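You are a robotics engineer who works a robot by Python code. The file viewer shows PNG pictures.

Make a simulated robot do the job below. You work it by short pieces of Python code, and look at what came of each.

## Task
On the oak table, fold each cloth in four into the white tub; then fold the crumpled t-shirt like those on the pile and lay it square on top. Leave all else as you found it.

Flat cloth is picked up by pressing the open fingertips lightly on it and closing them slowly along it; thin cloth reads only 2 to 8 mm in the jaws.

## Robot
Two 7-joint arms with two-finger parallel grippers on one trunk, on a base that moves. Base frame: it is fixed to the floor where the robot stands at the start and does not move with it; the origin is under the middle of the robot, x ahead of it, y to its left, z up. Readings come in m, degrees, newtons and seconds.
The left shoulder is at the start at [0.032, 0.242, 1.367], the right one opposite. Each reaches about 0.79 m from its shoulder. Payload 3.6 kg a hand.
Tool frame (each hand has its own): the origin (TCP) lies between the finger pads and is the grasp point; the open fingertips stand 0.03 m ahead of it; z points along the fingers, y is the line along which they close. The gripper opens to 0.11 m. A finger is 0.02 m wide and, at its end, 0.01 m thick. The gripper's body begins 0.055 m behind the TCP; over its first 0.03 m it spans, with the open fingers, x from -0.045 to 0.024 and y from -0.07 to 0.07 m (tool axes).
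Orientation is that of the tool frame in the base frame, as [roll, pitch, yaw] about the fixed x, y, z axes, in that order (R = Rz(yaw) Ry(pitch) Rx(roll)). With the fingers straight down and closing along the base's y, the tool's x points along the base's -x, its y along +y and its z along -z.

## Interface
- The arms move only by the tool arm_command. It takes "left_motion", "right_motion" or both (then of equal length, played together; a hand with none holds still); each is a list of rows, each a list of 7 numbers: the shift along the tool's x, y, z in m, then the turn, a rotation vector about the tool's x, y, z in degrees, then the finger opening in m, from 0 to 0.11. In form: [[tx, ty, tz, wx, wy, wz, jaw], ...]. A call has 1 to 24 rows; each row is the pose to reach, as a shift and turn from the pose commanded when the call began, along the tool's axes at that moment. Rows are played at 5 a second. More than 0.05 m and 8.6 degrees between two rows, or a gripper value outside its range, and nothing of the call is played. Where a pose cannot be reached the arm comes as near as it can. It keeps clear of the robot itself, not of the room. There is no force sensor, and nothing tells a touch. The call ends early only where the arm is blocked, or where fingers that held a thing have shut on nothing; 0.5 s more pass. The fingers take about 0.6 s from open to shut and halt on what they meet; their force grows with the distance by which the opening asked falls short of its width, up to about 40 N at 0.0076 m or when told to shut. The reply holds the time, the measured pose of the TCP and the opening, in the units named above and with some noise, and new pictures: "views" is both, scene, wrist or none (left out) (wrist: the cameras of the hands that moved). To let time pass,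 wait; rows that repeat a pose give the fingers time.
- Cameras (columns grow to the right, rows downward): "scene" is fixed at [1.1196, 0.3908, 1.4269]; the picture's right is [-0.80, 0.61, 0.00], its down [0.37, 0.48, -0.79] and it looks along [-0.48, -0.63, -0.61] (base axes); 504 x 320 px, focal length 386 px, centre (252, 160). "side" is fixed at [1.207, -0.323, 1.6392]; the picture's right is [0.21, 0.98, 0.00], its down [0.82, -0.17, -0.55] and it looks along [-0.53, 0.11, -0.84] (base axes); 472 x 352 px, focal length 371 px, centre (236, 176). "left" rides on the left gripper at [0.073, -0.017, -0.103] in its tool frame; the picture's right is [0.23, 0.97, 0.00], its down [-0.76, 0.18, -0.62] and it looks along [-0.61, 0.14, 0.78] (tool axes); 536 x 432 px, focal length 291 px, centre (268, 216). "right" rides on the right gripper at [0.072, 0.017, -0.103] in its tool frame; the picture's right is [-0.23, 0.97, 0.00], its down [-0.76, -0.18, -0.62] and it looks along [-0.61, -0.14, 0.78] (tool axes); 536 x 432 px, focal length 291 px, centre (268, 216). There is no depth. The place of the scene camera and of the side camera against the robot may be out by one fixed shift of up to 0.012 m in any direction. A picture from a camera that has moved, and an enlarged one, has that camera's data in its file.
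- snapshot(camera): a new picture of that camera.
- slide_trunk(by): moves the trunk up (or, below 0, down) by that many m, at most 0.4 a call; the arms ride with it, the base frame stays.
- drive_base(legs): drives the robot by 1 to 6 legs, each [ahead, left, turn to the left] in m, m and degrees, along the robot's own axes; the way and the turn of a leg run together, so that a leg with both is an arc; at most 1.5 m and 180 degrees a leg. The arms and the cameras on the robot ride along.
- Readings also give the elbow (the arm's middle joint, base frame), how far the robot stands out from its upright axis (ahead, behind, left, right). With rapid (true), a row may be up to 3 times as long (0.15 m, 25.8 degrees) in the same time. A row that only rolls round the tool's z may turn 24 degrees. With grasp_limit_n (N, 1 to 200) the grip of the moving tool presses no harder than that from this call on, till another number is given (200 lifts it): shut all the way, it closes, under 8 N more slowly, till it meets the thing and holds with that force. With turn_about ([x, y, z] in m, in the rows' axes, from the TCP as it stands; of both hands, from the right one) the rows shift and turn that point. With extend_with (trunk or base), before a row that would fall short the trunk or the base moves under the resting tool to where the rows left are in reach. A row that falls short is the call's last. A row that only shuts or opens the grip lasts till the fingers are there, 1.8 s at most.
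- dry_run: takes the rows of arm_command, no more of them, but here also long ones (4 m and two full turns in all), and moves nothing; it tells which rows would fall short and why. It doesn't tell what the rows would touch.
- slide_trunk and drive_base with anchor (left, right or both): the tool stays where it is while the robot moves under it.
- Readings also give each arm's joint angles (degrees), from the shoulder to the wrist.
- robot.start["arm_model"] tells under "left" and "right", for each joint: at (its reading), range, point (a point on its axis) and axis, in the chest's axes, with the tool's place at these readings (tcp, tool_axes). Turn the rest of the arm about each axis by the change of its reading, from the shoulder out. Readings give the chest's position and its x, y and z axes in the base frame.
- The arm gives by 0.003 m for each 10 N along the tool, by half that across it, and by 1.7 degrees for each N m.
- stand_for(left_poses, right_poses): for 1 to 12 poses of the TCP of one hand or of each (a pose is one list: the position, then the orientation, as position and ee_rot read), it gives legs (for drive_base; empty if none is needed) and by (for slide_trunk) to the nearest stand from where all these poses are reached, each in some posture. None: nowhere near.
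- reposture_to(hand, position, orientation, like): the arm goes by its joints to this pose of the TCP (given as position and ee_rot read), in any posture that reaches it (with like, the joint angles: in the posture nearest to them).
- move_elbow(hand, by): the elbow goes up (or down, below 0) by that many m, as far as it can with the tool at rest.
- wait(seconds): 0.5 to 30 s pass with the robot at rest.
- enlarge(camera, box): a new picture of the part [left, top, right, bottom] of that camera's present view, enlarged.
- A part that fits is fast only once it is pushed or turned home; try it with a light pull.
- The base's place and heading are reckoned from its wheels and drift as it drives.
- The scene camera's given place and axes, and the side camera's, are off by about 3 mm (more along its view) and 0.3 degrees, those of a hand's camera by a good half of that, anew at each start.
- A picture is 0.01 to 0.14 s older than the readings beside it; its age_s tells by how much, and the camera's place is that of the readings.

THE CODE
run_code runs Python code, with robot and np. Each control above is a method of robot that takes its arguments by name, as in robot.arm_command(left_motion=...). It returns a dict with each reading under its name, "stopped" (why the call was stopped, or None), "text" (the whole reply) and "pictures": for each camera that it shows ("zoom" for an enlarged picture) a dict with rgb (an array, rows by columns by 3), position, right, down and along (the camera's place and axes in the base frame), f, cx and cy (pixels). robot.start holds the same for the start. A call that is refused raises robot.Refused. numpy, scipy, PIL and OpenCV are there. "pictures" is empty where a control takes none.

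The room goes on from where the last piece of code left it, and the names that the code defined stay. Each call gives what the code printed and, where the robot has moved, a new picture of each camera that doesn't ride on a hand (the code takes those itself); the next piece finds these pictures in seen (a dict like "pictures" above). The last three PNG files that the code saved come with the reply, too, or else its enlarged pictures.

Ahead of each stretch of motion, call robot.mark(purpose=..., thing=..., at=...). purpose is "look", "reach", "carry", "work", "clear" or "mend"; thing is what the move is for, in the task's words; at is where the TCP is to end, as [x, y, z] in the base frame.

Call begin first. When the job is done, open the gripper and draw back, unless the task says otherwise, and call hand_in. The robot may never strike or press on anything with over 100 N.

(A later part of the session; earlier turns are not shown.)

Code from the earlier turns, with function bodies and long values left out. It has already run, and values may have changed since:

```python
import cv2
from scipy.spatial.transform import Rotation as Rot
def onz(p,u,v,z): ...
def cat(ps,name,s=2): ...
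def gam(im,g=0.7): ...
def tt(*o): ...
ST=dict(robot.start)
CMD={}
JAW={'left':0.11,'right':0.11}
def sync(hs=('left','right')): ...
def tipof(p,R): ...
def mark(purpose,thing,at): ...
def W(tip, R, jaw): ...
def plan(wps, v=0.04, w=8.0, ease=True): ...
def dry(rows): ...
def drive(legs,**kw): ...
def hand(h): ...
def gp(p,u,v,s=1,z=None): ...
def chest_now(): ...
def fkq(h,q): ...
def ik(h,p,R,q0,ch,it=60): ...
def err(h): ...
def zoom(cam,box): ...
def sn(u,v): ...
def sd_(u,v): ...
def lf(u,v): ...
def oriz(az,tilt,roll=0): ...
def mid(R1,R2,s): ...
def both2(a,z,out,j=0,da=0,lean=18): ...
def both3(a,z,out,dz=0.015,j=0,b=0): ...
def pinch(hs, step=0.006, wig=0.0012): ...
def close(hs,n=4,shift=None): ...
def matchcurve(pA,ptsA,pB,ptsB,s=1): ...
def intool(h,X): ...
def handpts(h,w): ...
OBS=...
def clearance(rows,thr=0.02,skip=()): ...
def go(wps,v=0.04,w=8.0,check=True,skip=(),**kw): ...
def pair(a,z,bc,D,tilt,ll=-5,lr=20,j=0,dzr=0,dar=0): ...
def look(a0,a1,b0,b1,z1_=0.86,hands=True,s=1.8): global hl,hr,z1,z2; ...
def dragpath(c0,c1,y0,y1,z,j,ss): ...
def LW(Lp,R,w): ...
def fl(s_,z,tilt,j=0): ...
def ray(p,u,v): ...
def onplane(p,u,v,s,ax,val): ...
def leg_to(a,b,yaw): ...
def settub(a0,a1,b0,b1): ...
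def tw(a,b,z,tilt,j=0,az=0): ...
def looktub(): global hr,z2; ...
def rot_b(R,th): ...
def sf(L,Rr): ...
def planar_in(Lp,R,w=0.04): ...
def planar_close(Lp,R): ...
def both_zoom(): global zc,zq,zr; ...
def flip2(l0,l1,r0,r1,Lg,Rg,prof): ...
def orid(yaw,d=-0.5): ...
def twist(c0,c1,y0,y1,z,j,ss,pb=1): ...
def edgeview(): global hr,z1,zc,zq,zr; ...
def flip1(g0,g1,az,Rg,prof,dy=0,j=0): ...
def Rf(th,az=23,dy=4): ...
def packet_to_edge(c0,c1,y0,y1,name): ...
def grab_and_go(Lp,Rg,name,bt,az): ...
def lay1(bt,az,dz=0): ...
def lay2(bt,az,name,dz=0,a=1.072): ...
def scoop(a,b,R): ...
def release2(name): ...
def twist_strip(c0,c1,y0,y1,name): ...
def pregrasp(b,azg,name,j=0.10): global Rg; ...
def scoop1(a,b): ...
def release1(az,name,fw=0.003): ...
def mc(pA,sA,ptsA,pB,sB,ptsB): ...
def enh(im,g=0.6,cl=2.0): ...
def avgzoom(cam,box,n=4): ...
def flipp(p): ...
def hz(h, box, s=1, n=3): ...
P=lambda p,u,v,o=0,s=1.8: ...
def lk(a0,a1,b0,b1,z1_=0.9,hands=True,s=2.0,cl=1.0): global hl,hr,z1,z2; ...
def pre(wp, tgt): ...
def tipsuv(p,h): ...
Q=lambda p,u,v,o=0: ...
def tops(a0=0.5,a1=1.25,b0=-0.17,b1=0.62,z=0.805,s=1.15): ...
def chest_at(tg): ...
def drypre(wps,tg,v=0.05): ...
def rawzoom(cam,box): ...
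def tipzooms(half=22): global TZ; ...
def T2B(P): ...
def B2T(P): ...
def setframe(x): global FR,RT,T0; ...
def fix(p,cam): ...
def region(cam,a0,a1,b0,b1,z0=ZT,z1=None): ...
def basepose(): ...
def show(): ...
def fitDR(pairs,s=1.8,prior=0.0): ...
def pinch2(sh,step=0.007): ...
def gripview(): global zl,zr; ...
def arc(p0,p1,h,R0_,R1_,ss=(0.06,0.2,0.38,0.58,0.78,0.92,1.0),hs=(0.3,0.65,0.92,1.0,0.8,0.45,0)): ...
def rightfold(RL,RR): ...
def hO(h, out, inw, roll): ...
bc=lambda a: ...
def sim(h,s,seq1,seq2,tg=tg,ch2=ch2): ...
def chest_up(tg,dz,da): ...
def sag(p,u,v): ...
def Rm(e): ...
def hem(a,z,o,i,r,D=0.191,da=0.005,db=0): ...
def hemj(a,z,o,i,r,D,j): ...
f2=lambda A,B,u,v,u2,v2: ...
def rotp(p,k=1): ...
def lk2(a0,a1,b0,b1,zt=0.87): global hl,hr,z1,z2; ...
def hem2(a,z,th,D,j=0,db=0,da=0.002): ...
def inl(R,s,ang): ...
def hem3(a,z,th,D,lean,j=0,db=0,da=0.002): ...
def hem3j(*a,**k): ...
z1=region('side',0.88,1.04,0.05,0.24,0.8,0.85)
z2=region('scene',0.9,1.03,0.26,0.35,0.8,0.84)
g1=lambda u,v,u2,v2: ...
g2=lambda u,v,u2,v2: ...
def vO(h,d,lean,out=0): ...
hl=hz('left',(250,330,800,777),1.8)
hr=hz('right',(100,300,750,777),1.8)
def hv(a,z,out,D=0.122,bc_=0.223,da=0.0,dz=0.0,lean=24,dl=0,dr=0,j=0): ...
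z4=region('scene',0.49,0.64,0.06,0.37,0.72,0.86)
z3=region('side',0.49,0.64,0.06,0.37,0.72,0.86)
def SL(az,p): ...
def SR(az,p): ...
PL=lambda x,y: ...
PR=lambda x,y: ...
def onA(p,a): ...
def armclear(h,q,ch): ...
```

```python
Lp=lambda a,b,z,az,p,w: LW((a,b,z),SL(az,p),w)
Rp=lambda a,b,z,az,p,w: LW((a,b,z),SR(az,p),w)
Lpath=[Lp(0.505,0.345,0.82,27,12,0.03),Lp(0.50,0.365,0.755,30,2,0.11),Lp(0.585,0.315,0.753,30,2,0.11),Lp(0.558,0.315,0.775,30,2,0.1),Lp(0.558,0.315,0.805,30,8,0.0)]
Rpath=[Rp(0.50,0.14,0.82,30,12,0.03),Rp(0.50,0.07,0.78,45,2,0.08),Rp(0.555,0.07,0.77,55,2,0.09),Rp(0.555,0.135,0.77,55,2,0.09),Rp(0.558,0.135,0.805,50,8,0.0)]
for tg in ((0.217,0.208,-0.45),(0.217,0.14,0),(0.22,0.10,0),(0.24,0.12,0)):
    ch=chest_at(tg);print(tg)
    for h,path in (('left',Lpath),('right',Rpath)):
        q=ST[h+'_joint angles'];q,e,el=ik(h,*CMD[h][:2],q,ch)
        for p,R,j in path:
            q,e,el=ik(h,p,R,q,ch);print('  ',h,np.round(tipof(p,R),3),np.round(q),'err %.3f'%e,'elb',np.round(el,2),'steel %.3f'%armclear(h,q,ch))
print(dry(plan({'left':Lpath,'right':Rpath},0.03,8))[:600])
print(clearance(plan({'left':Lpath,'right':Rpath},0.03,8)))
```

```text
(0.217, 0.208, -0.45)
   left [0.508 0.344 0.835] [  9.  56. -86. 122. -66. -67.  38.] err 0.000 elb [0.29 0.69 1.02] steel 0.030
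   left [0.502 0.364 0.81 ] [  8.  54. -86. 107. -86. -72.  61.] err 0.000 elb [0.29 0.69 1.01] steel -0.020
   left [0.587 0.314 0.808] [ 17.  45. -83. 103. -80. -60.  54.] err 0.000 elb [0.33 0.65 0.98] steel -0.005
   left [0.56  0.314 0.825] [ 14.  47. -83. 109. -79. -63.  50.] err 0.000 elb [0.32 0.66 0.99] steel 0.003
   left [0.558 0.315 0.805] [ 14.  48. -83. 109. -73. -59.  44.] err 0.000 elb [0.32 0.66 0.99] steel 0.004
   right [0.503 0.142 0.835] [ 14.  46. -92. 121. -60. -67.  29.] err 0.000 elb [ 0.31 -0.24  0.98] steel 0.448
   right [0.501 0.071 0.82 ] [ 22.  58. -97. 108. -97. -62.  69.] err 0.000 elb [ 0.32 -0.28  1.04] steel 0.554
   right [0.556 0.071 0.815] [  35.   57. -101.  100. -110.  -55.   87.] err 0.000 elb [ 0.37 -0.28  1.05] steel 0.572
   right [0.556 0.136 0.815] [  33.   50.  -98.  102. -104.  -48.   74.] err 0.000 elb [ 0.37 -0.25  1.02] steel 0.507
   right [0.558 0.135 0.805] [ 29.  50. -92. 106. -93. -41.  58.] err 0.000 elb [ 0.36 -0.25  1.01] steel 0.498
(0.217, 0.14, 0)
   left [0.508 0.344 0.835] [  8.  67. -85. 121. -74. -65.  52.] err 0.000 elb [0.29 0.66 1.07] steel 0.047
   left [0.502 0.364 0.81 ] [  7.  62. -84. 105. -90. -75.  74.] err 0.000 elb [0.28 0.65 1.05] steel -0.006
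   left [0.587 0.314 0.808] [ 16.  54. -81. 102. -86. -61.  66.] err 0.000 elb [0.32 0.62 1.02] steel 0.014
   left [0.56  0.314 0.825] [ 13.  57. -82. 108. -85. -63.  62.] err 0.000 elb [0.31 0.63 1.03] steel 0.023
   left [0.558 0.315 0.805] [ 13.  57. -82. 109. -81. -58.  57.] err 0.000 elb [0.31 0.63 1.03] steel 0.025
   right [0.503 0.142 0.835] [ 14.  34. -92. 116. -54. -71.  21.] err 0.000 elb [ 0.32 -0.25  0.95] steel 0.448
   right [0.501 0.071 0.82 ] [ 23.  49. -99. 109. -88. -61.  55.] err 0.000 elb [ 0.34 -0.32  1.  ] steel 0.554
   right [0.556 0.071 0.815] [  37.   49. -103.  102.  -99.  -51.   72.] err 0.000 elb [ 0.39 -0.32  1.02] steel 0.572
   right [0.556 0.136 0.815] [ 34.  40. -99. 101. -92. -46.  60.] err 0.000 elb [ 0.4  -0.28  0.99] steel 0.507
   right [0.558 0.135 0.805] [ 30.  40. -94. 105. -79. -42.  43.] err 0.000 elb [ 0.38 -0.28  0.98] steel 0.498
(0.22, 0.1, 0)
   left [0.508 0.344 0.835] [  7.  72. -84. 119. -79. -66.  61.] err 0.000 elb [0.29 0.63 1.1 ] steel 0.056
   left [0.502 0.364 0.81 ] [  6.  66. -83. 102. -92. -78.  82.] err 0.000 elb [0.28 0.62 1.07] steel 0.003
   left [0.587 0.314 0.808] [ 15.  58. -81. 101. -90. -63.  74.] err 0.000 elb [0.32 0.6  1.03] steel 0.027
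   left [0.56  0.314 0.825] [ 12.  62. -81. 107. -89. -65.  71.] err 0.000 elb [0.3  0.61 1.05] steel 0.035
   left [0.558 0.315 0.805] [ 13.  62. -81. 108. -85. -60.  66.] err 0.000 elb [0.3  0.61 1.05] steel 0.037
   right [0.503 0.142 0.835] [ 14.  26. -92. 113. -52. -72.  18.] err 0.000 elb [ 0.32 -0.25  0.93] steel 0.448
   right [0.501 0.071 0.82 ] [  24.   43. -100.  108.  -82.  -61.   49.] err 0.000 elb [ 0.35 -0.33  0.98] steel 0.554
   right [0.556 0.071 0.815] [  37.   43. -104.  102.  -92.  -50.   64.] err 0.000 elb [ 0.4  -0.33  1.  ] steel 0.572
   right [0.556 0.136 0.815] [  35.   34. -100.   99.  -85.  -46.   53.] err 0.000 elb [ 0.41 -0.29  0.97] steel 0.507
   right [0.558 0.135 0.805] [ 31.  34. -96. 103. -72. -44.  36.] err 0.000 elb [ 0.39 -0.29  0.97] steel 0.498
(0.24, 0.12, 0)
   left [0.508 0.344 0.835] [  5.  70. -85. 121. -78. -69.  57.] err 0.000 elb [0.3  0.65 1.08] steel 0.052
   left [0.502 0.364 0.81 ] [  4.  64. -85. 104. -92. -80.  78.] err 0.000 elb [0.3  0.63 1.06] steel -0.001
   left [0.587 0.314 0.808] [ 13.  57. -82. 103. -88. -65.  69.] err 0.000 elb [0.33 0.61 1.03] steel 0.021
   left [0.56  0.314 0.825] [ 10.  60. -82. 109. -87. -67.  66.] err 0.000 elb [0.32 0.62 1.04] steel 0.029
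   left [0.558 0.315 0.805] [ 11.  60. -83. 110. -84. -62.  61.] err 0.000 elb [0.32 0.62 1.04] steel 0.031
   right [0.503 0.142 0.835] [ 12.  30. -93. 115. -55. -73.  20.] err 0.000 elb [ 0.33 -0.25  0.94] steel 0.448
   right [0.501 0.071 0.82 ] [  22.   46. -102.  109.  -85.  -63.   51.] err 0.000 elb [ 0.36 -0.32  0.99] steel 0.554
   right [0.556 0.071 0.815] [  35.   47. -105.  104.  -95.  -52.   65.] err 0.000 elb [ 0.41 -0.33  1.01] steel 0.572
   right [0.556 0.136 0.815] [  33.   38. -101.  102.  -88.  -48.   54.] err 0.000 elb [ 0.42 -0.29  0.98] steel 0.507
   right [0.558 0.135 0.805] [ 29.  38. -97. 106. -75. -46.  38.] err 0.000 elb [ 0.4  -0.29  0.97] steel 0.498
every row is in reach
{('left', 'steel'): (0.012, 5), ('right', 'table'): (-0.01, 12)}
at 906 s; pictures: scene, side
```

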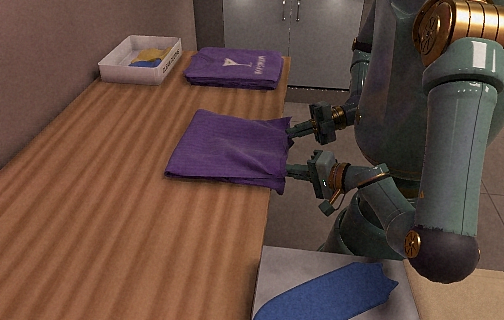

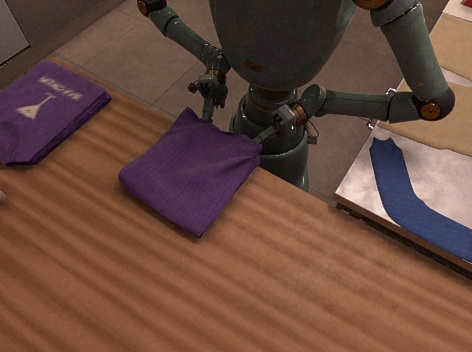

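```python
tg=(0.212,0.105,0);ch=chest_at(tg)
Lpath=[Lp(0.536,0.319,0.829,24,14,0.014),Lp(0.503,0.334,0.822,22,9,0.035),Lp(0.503,0.336,0.78,20,4,0.085),Lp(0.512,0.338,0.752,20,1,0.11),Lp(0.585,0.315,0.752,20,1,0.11),Lp(0.558,0.315,0.775,20,1,0.1),Lp(0.558,0.315,0.805,20,8,0.0)]
q=ik('left',*CMD['left'][:2],ST['left_joint angles'],ch)[0]
for p,R,j in Lpath:
    q,e,el=ik('left',p,R,q,ch);print(np.round(tipof(p,R),3),np.round(q),'err %.3f'%e,'elb',np.round(el,2),'steel %.3f'%armclear('left',q,ch))
mark('reach','t-shirt',(0.484,0.348,0.807))
drive([leg_to(*tg)],anchor='both');JAW['left']=JAW['right']=0
show();print('steel',armclear('left',ST['left_joint angles'],chest_now()))
print(dry(plan({'left':Lpath},0.03,8))[:400])
tipzooms()
```

```text
[0.538 0.318 0.836] [ 11.  67. -82. 122. -67. -62.  48.] err 0.000 elb [0.29 0.62 1.07] steel 0.073
[0.506 0.333 0.839] [  5.  67. -83. 120. -74. -72.  58.] err 0.000 elb [0.27 0.62 1.07] steel 0.061
[0.506 0.335 0.822] [  4.  62. -82. 111. -78. -79.  65.] err 0.000 elb [0.27 0.61 1.05] steel 0.042
[0.513 0.338 0.807] [  4.  58. -81. 104. -81. -81.  70.] err 0.000 elb [0.27 0.6  1.03] steel 0.027
[0.586 0.315 0.807] [ 13.  53. -79. 102. -78. -70.  65.] err 0.000 elb [0.3  0.58 1.01] steel 0.034
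[0.559 0.315 0.825] [ 10.  57. -80. 108. -77. -73.  63.] err 0.000 elb [0.29 0.59 1.02] steel 0.042
[0.558 0.315 0.805] [ 10.  57. -80. 110. -72. -68.  57.] err 0.000 elb [0.29 0.6  1.03] steel 0.045
left tip [0.5397 0.3153 0.8321] err mm [0. 0. 0.] z [ 0.88 -0.4  -0.26] w 0.0026 q [ 11.  67. -80. 122. -66. -59.  53.] elb [0.29 0.62 1.07]
right tip [0.5356 0.16   0.8338] err mm [0. 0. 0.] z [ 0.9   0.4  -0.19] w 0.0033 q [ 13.  20. -85. 106. -51. -72.  35.] elb [ 0.31 -0.21  0.92]
base [ 0.215  0.104 -0.054] chest [0.2563 0.1054 1.2218] trunk [-0.335, 0.428] t 908.5
steel 0.07491770690971032
every row is in reach
at 909 s; pictures: scene, side, a.png, b.png
```

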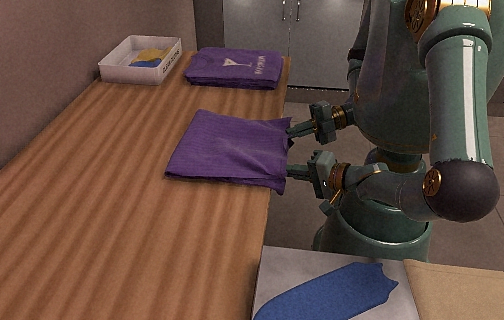

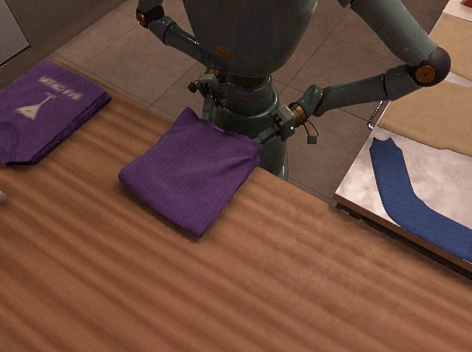

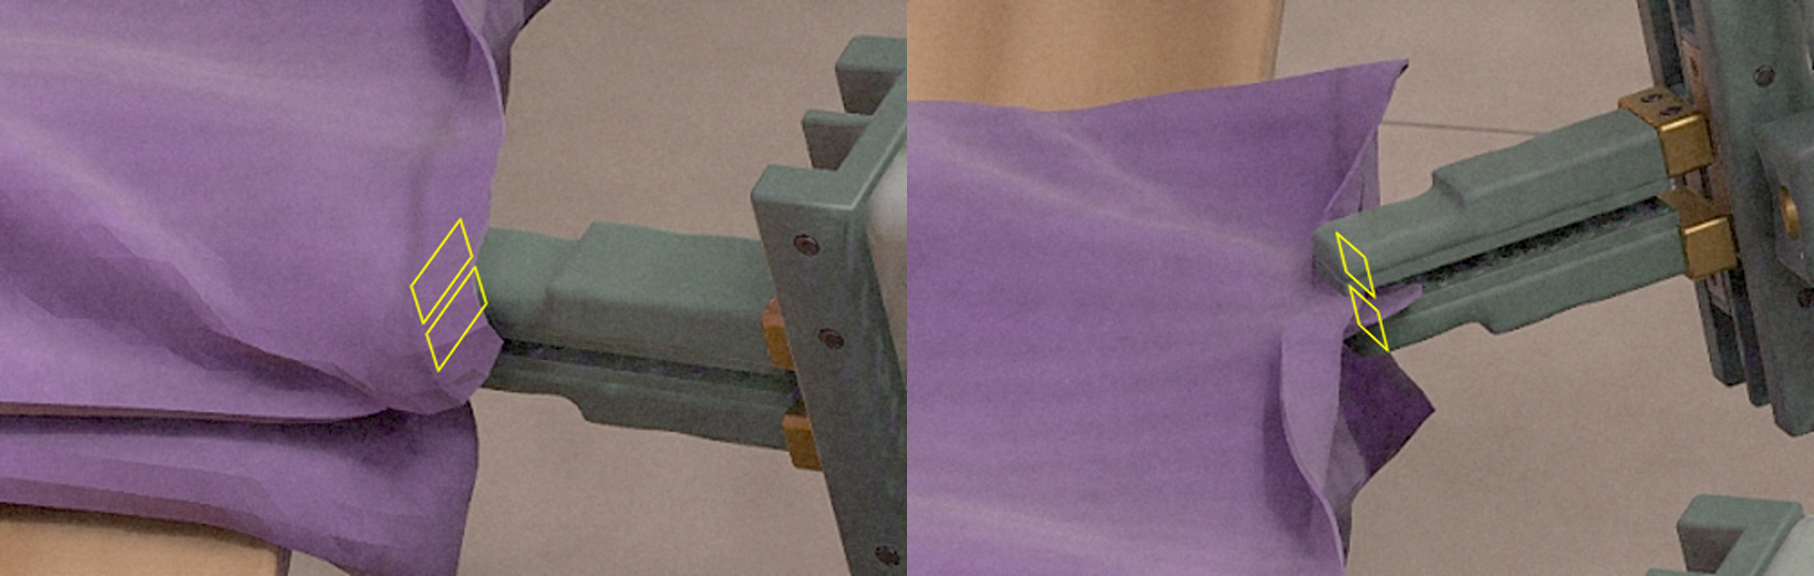

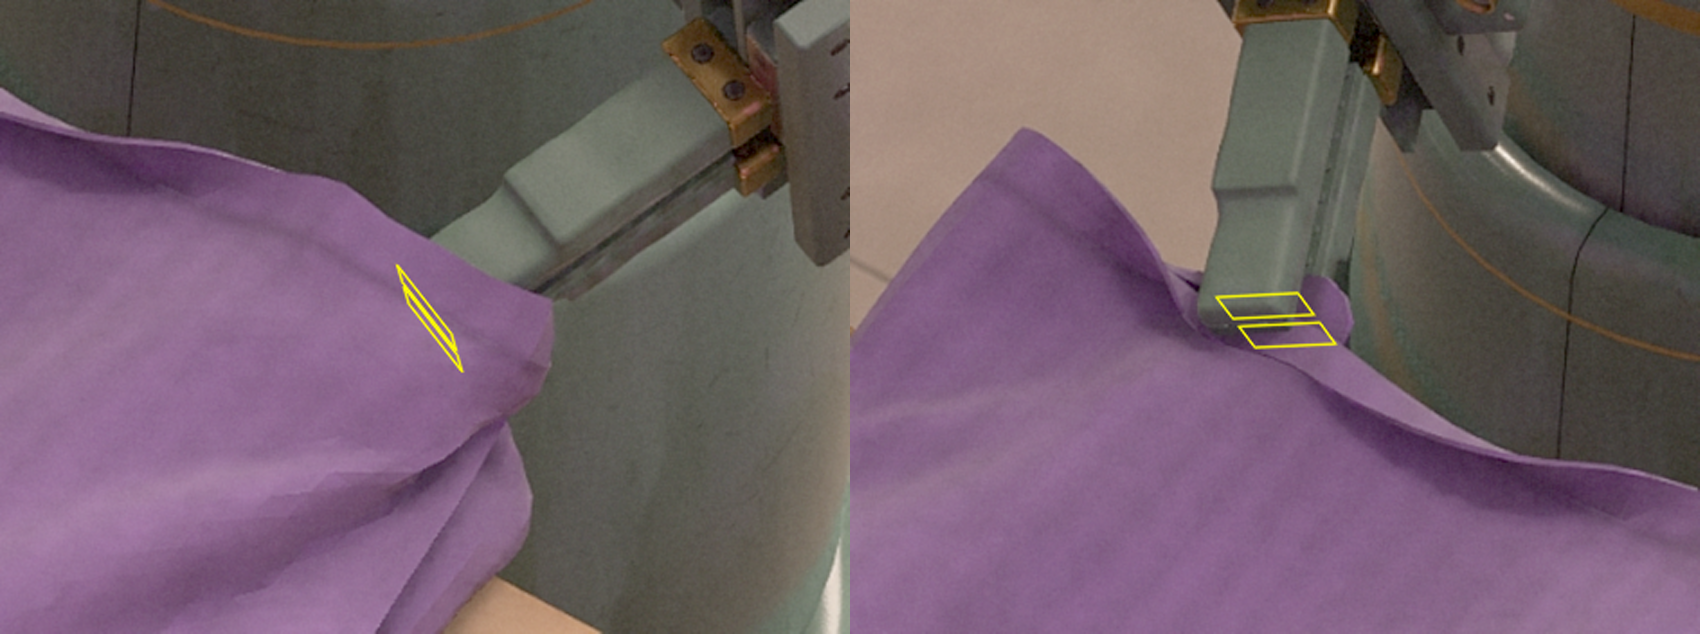

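```python
fitDR([(1,(1357,268),(1338,266)),(3,(1265,305),(1248,314))],prior=0.5);sync();JAW['left']=JAW['right']=0
Lpath=[Lp(0.539,0.317,0.823,24,14,0.016),Lp(0.522,0.324,0.818,23,11,0.02),Lp(0.503,0.333,0.812,22,8,0.03),Lp(0.503,0.335,0.78,20,4,0.08),Lp(0.518,0.335,0.752,20,1,0.11)]
go({'left':Lpath},v=[0.006,0.009,0.012,0.02,0.02],w=5,skip=())
show();print('steel',armclear('left',ST['left_joint angles'],chest_now()))
lk2(0.5,0.9,0.03,0.4,0.86)
```

```text
FR [-0.0003  0.0035  2.9066] res mm [ 0.7  0.2 -0.1 -1.  -1.8  0.4]
left tip [0.519  0.3348 0.8055] err mm [ 0.2  0.3 -1.3] z [ 0.94 -0.35 -0.02] w 0.1099 q [  4.  58. -80. 104. -82. -79.  70.] elb [0.27 0.6  1.03]
right tip [0.539  0.1598 0.834 ] err mm [-0.3  0.6  0.2] z [ 0.9   0.4  -0.19] w 0.0033 q [ 13.  20. -85. 106. -51. -72.  35.] elb [ 0.31 -0.21  0.92]
base [ 0.219  0.103 -0.007] chest [0.2598 0.105  1.2218] trunk [-0.335, 0.428] t 911.6
steel 0.028639815018272494
at 912 s; pictures: scene, side, a.png, b.png
```

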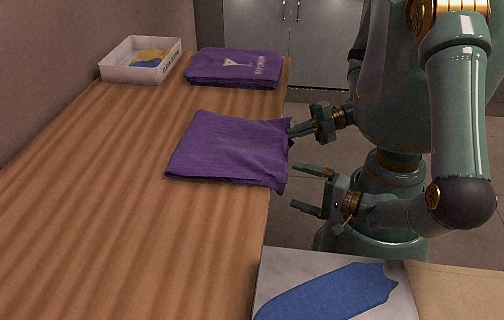

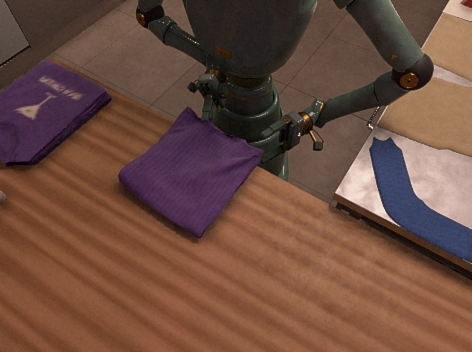

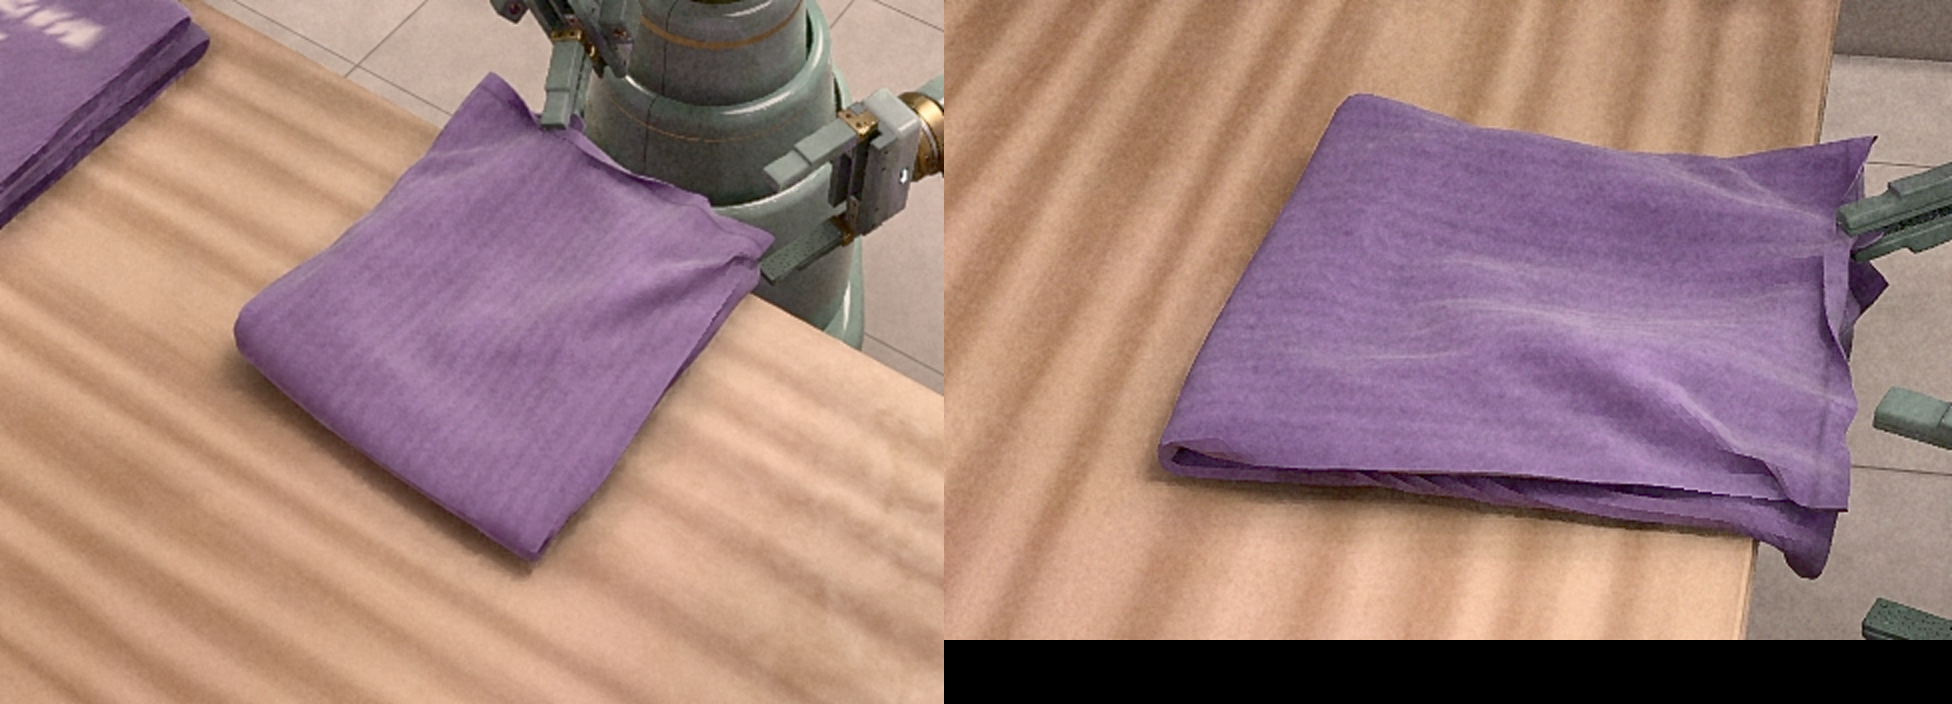

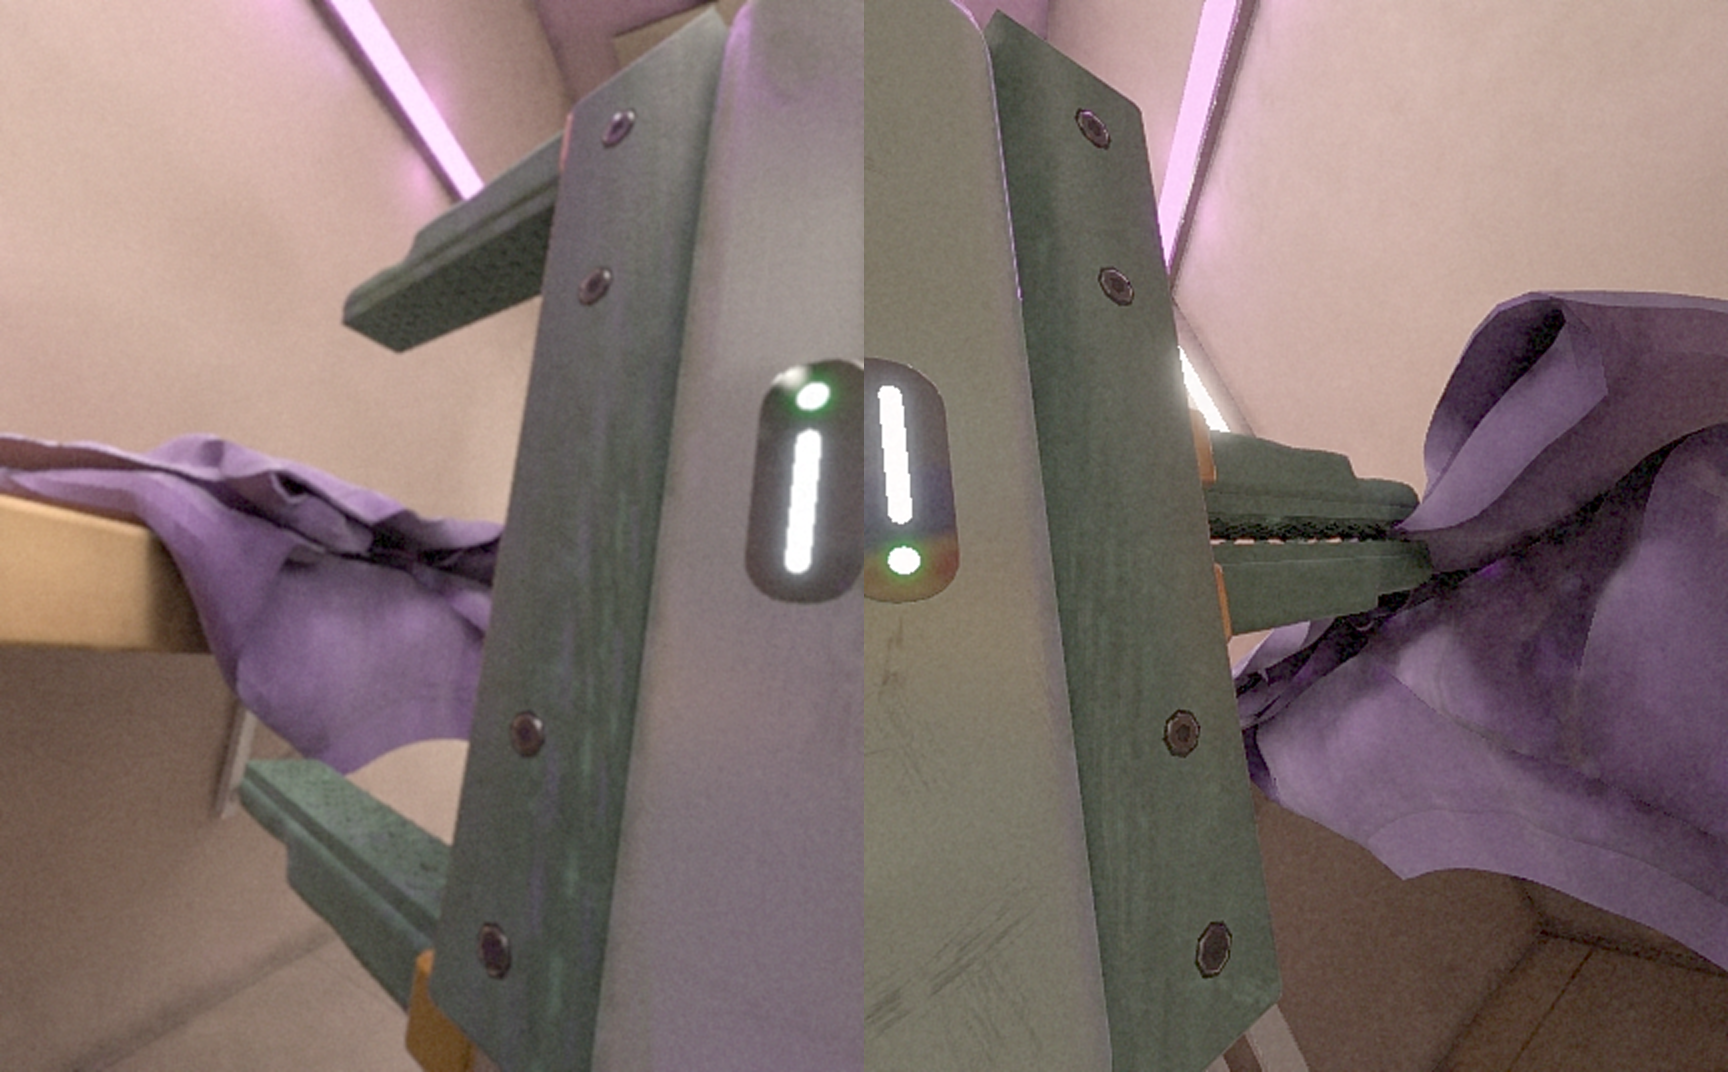

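```python
print('L shoulder corner',tt(PL(240,700),P(z2,1812,577,944,2)))
print('L neck',tt(PL(345,773),PR(1405,880)))
print('L hem corner',tt(PL(285,478),P(z2,1847,510,944,2),P(z1,774,238,0,2)))
print('lower edge',onA(PL(10,645),0.565),onA(PL(190,652),0.565),'top',onA(PL(5,497),0.565),onA(PL(120,520),0.565))
print('shoulder line',[onA(PL(x,y),0.545) for x,y in ((240,700),(270,730),(300,755))])
print('scene table edge',gp(z2,1752-944,560,2,0.80),gp(z2,1742-944,635,2,0.8),gp(z2,1822-944,120,2,0.8))
print('side table edge',gp(z1,800,315,2,0.80),gp(z1,400,105,2,0.8))
print(B2T(hl['position']))
```

```text
L shoulder corner (array([0.5423, 0.3311, 0.758 ]), array([0.0017, 0.0017]))
L neck (array([0.5466, 0.2705, 0.7261]), array([0.0018, 0.0018]))
L hem corner (array([0.5278, 0.3473, 0.8166]), array([0.0008, 0.0007, 0.0014]))
lower edge [0.565  0.3821 0.7653] [0.565  0.3346 0.7655] top [0.565  0.3912 0.7973] [0.565  0.365  0.7983]
shoulder line [array([0.545 , 0.3302, 0.7563]), array([0.545, 0.316, 0.747]), array([0.545 , 0.3002, 0.7379])]
scene table edge [0.5664 0.3673 0.8   ] [0.5661 0.4136 0.8   ] [ 0.563  -0.0049  0.8   ]
side table edge [0.5656 0.3926 0.8   ] [0.566  0.0158 0.8   ]
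[0.4184 0.4497 0.791 ]
at 912 s; pictures: none, as the robot has not moved
```

```python
mark('reach','t-shirt',(0.53,0.323,0.81))
go({'left':[Lp(0.533,0.333,0.745,20,0,0.11),Lp(0.585,0.314,0.745,20,0,0.11),Lp(0.585,0.314,0.755,20,0,0.104),Lp(0.57,0.315,0.759,20,0,0.1),Lp(0.555,0.316,0.764,20,0,0.095)]},v=[0.012,0.014,0.006,0.006,0.006],w=5,skip=('table',))
show()
def lkL(box=(0,380,560,1000)):
    global hl,z2
    hl=hand('left');z2=region('scene',0.5,0.62,0.25,0.38,0.72,0.86)
    a=np.ascontiguousarray(np.rot90(gam(hl['rgb'],0.65),1));a=cv2.resize(a,None,fx=2,fy=2,interpolation=cv2.INTER_CUBIC)
    cat([a,cv2.resize(enh(z2['rgb'],0.5,1.5),None,fx=2,fy=2,interpolation=cv2.INTER_CUBIC)],'a.png',1)
lkL()
```

```text
left tip [0.5546 0.3159 0.8105] err mm [-0.4 -0.2 -0.9] z [ 0.94 -0.34 -0.  ] w 0.095 q [  8.  55. -79. 104. -80. -75.  66.] elb [0.29 0.59 1.02]
right tip [0.5391 0.1597 0.834 ] err mm [-0.2  0.5  0.2] z [ 0.9   0.4  -0.19] w 0.0033 q [ 13.  20. -85. 106. -51. -72.  35.] elb [ 0.31 -0.21  0.92]
base [ 0.219  0.103 -0.007] chest [0.2599 0.1053 1.2209] trunk [-0.335, 0.428] t 914.9
at 915 s; pictures: scene, side, a.png
```

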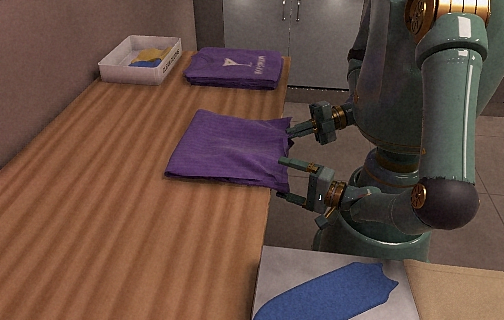

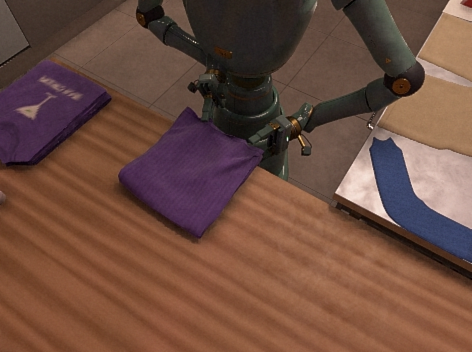

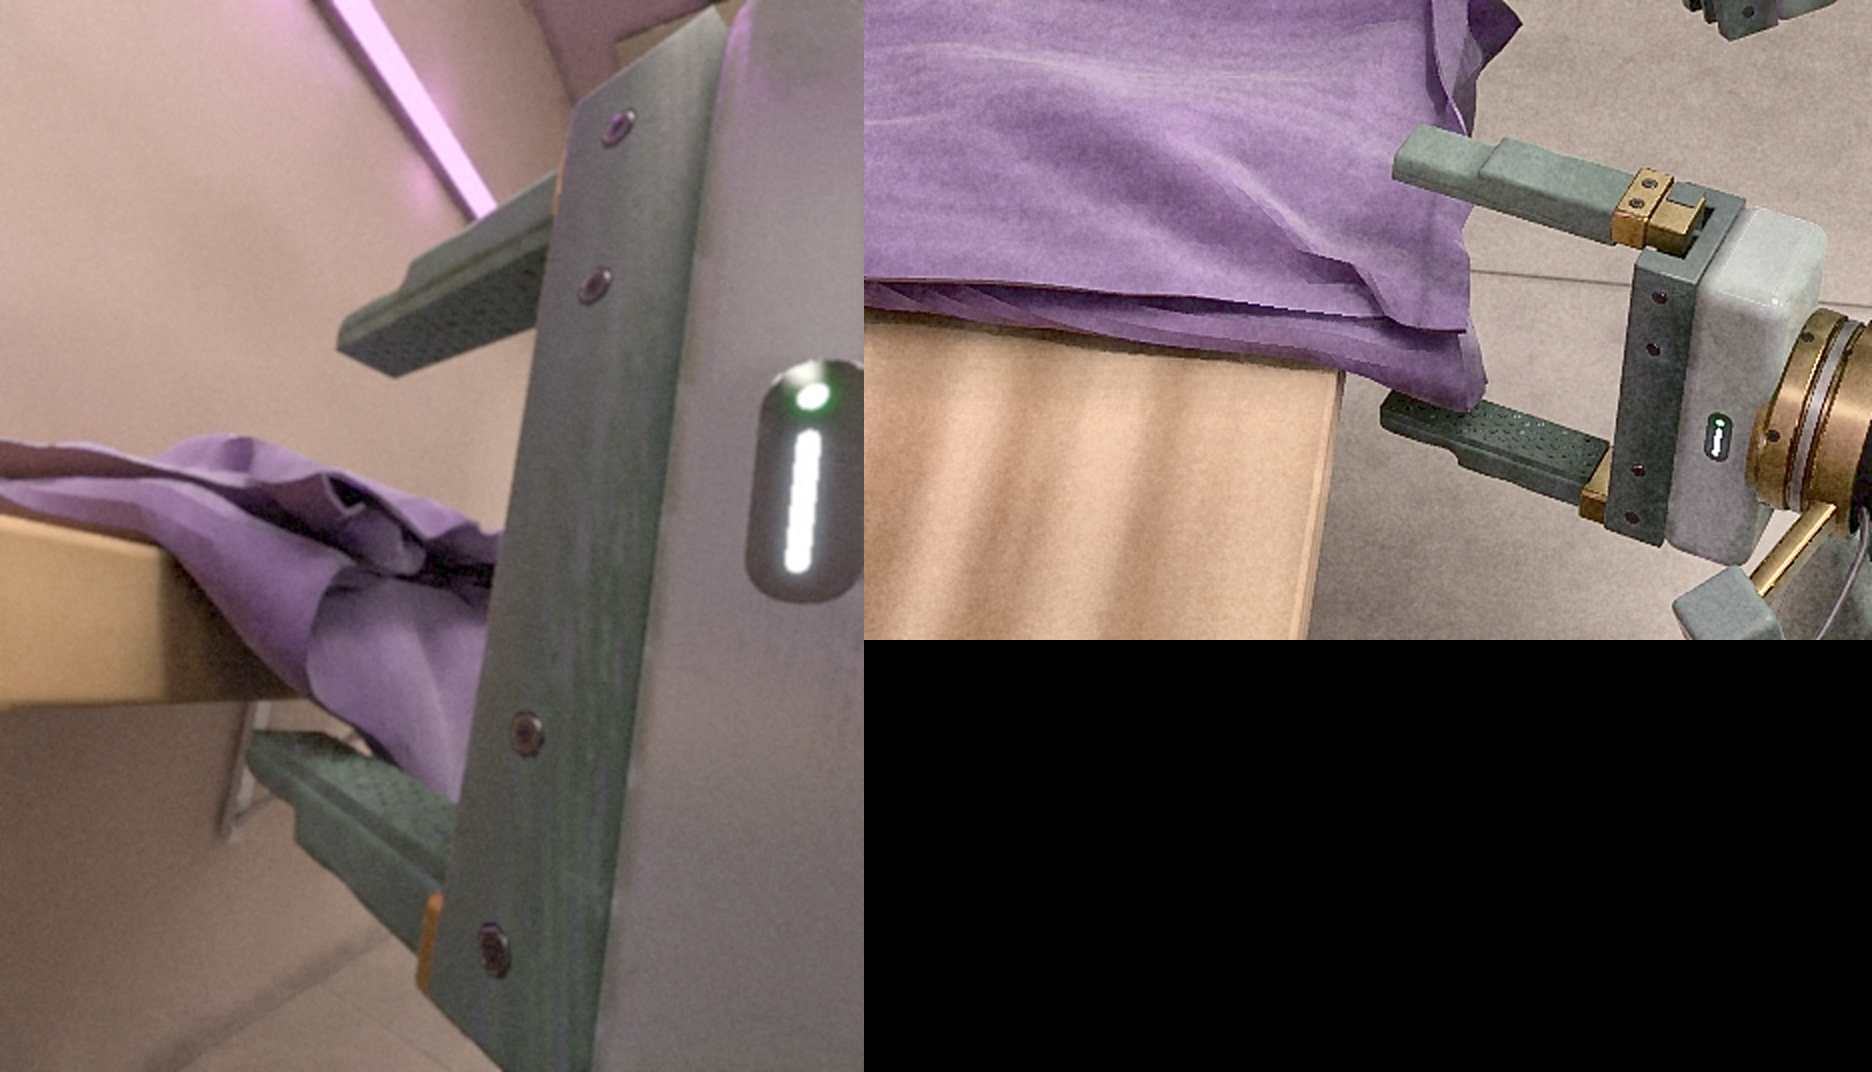

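```python
go({'left':[Lp(0.555,0.317,0.78,20,2,0.075),Lp(0.555,0.317,0.797,20,4,0.048)]},v=[0.006,0.006],w=4,skip=('table',))
show();lkL()
```

```text
left tip [0.5558 0.3164 0.8201] err mm [-0.8 -0.1 -0.9] z [ 0.94 -0.34 -0.07] w 0.0475 q [  8.  58. -79. 110. -75. -71.  60.] elb [0.29 0.6  1.03]
right tip [0.5391 0.1597 0.834 ] err mm [-0.2  0.5  0.2] z [ 0.9   0.4  -0.19] w 0.0033 q [ 13.  20. -85. 106. -51. -72.  35.] elb [ 0.31 -0.21  0.92]
base [ 0.219  0.103 -0.007] chest [0.2599 0.1053 1.2209] trunk [-0.335, 0.428] t 916.1
at 916 s; pictures: scene, side, a.png
```

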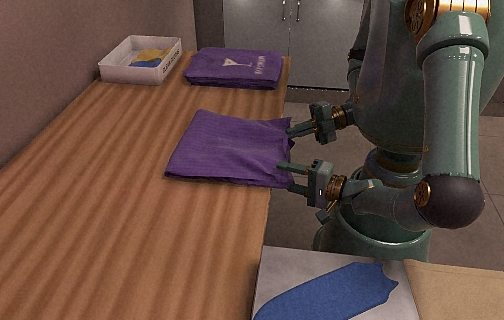

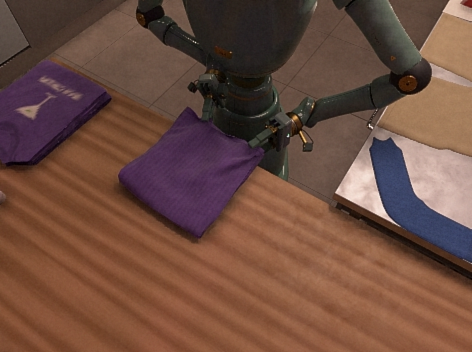

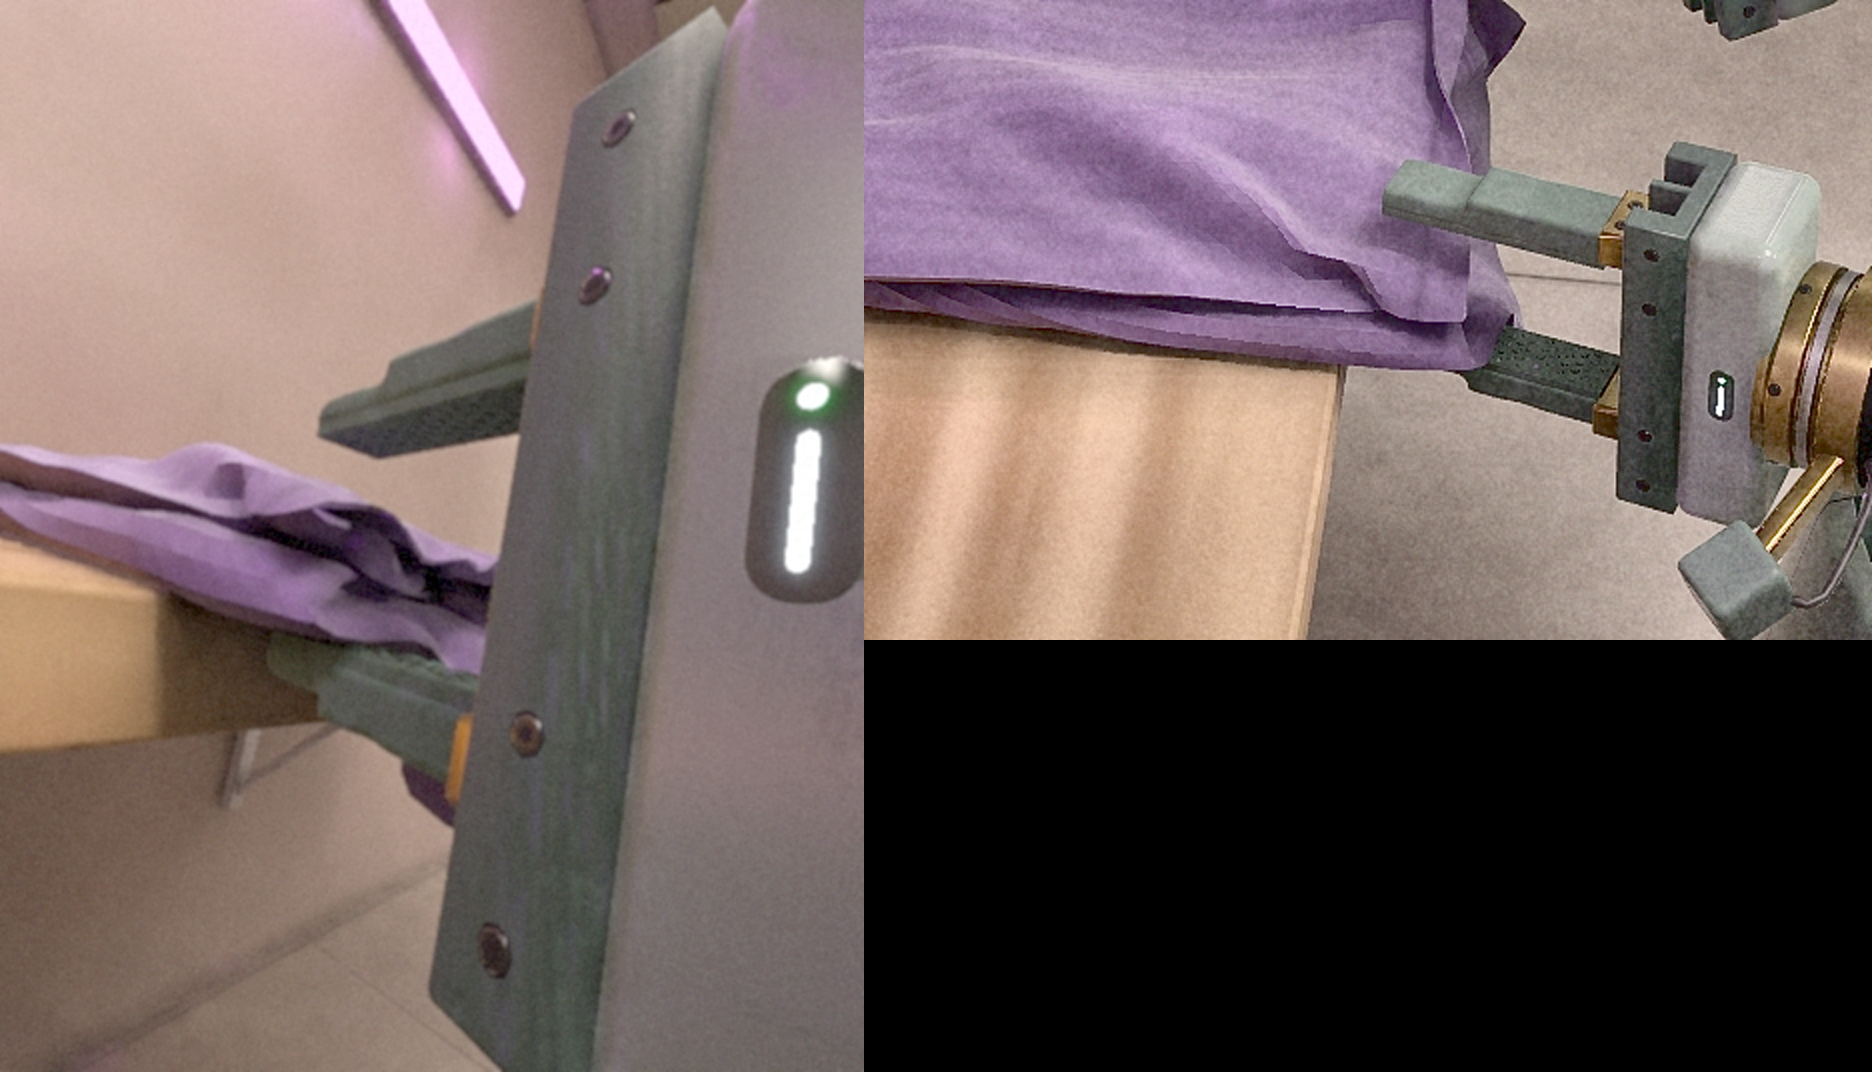

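```python
go({'left':[Lp(0.555,0.317,0.802,20,5,0.025),Lp(0.556,0.317,0.805,20,6,0.008),Lp(0.556,0.317,0.807,20,6,0.0),Lp(0.556,0.317,0.807,20,6,0.0)]},v=0.006,w=4,skip=('table',))
print('left width',ST['left_width'])
mark('reach','t-shirt',(0.535,0.11,0.81))
Rs=CMD['right'][1];t0=tipof(*CMD['right'])
Rpath=[W(t0+np.array([-0.001,0,0.001]),Rs,0.018),W(t0+np.array([-0.02,-0.009,0.003]),mid(Rs,SR(28,10),0.4),0.026),Rp(0.492,0.135,0.822,30,9,0.04),Rp(0.488,0.095,0.80,36,6,0.065),Rp(0.505,0.065,0.765,42,2,0.10)]
go({'right':Rpath},v=[0.006,0.009,0.014,0.02,0.02],w=6)
show()
def lkR():
    global hr,z2,z1
    hr=hand('right');z2=region('scene',0.49,0.62,0.05,0.18,0.72,0.86);z1=region('side',0.49,0.62,0.05,0.18,0.72,0.86)
    a=np.ascontiguousarray(np.rot90(gam(hr['rgb'],0.5),-1));a=cv2.resize(a,None,fx=2,fy=2,interpolation=cv2.INTER_CUBIC)
    cat([a],'b.png',1);cat([enh(z1['rgb'],0.5,1.5),enh(z2['rgb'],0.5,1.5)],'a.png',2)
lkR()
```

```text
left width 0.0056
left tip [0.5559 0.317  0.8059] err mm [-0.1 -0.  -1.1] z [ 0.94 -0.34 -0.1 ] w 0.0056 q [  9.  57. -79. 108. -75. -70.  60.] elb [0.29 0.59 1.03]
right tip [0.5063 0.0669 0.8144] err mm [ 0.1  0.6 -0.4] z [ 0.74  0.67 -0.04] w 0.1003 q [  57.   24. -147.  107.  -38. -109.   70.] elb [ 0.49 -0.25  1.01]
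base [ 0.219  0.103 -0.007] chest [0.2599 0.1053 1.2213] trunk [-0.335, 0.428] t 922.4
at 922 s; pictures: scene, side, b.png, a.png
```

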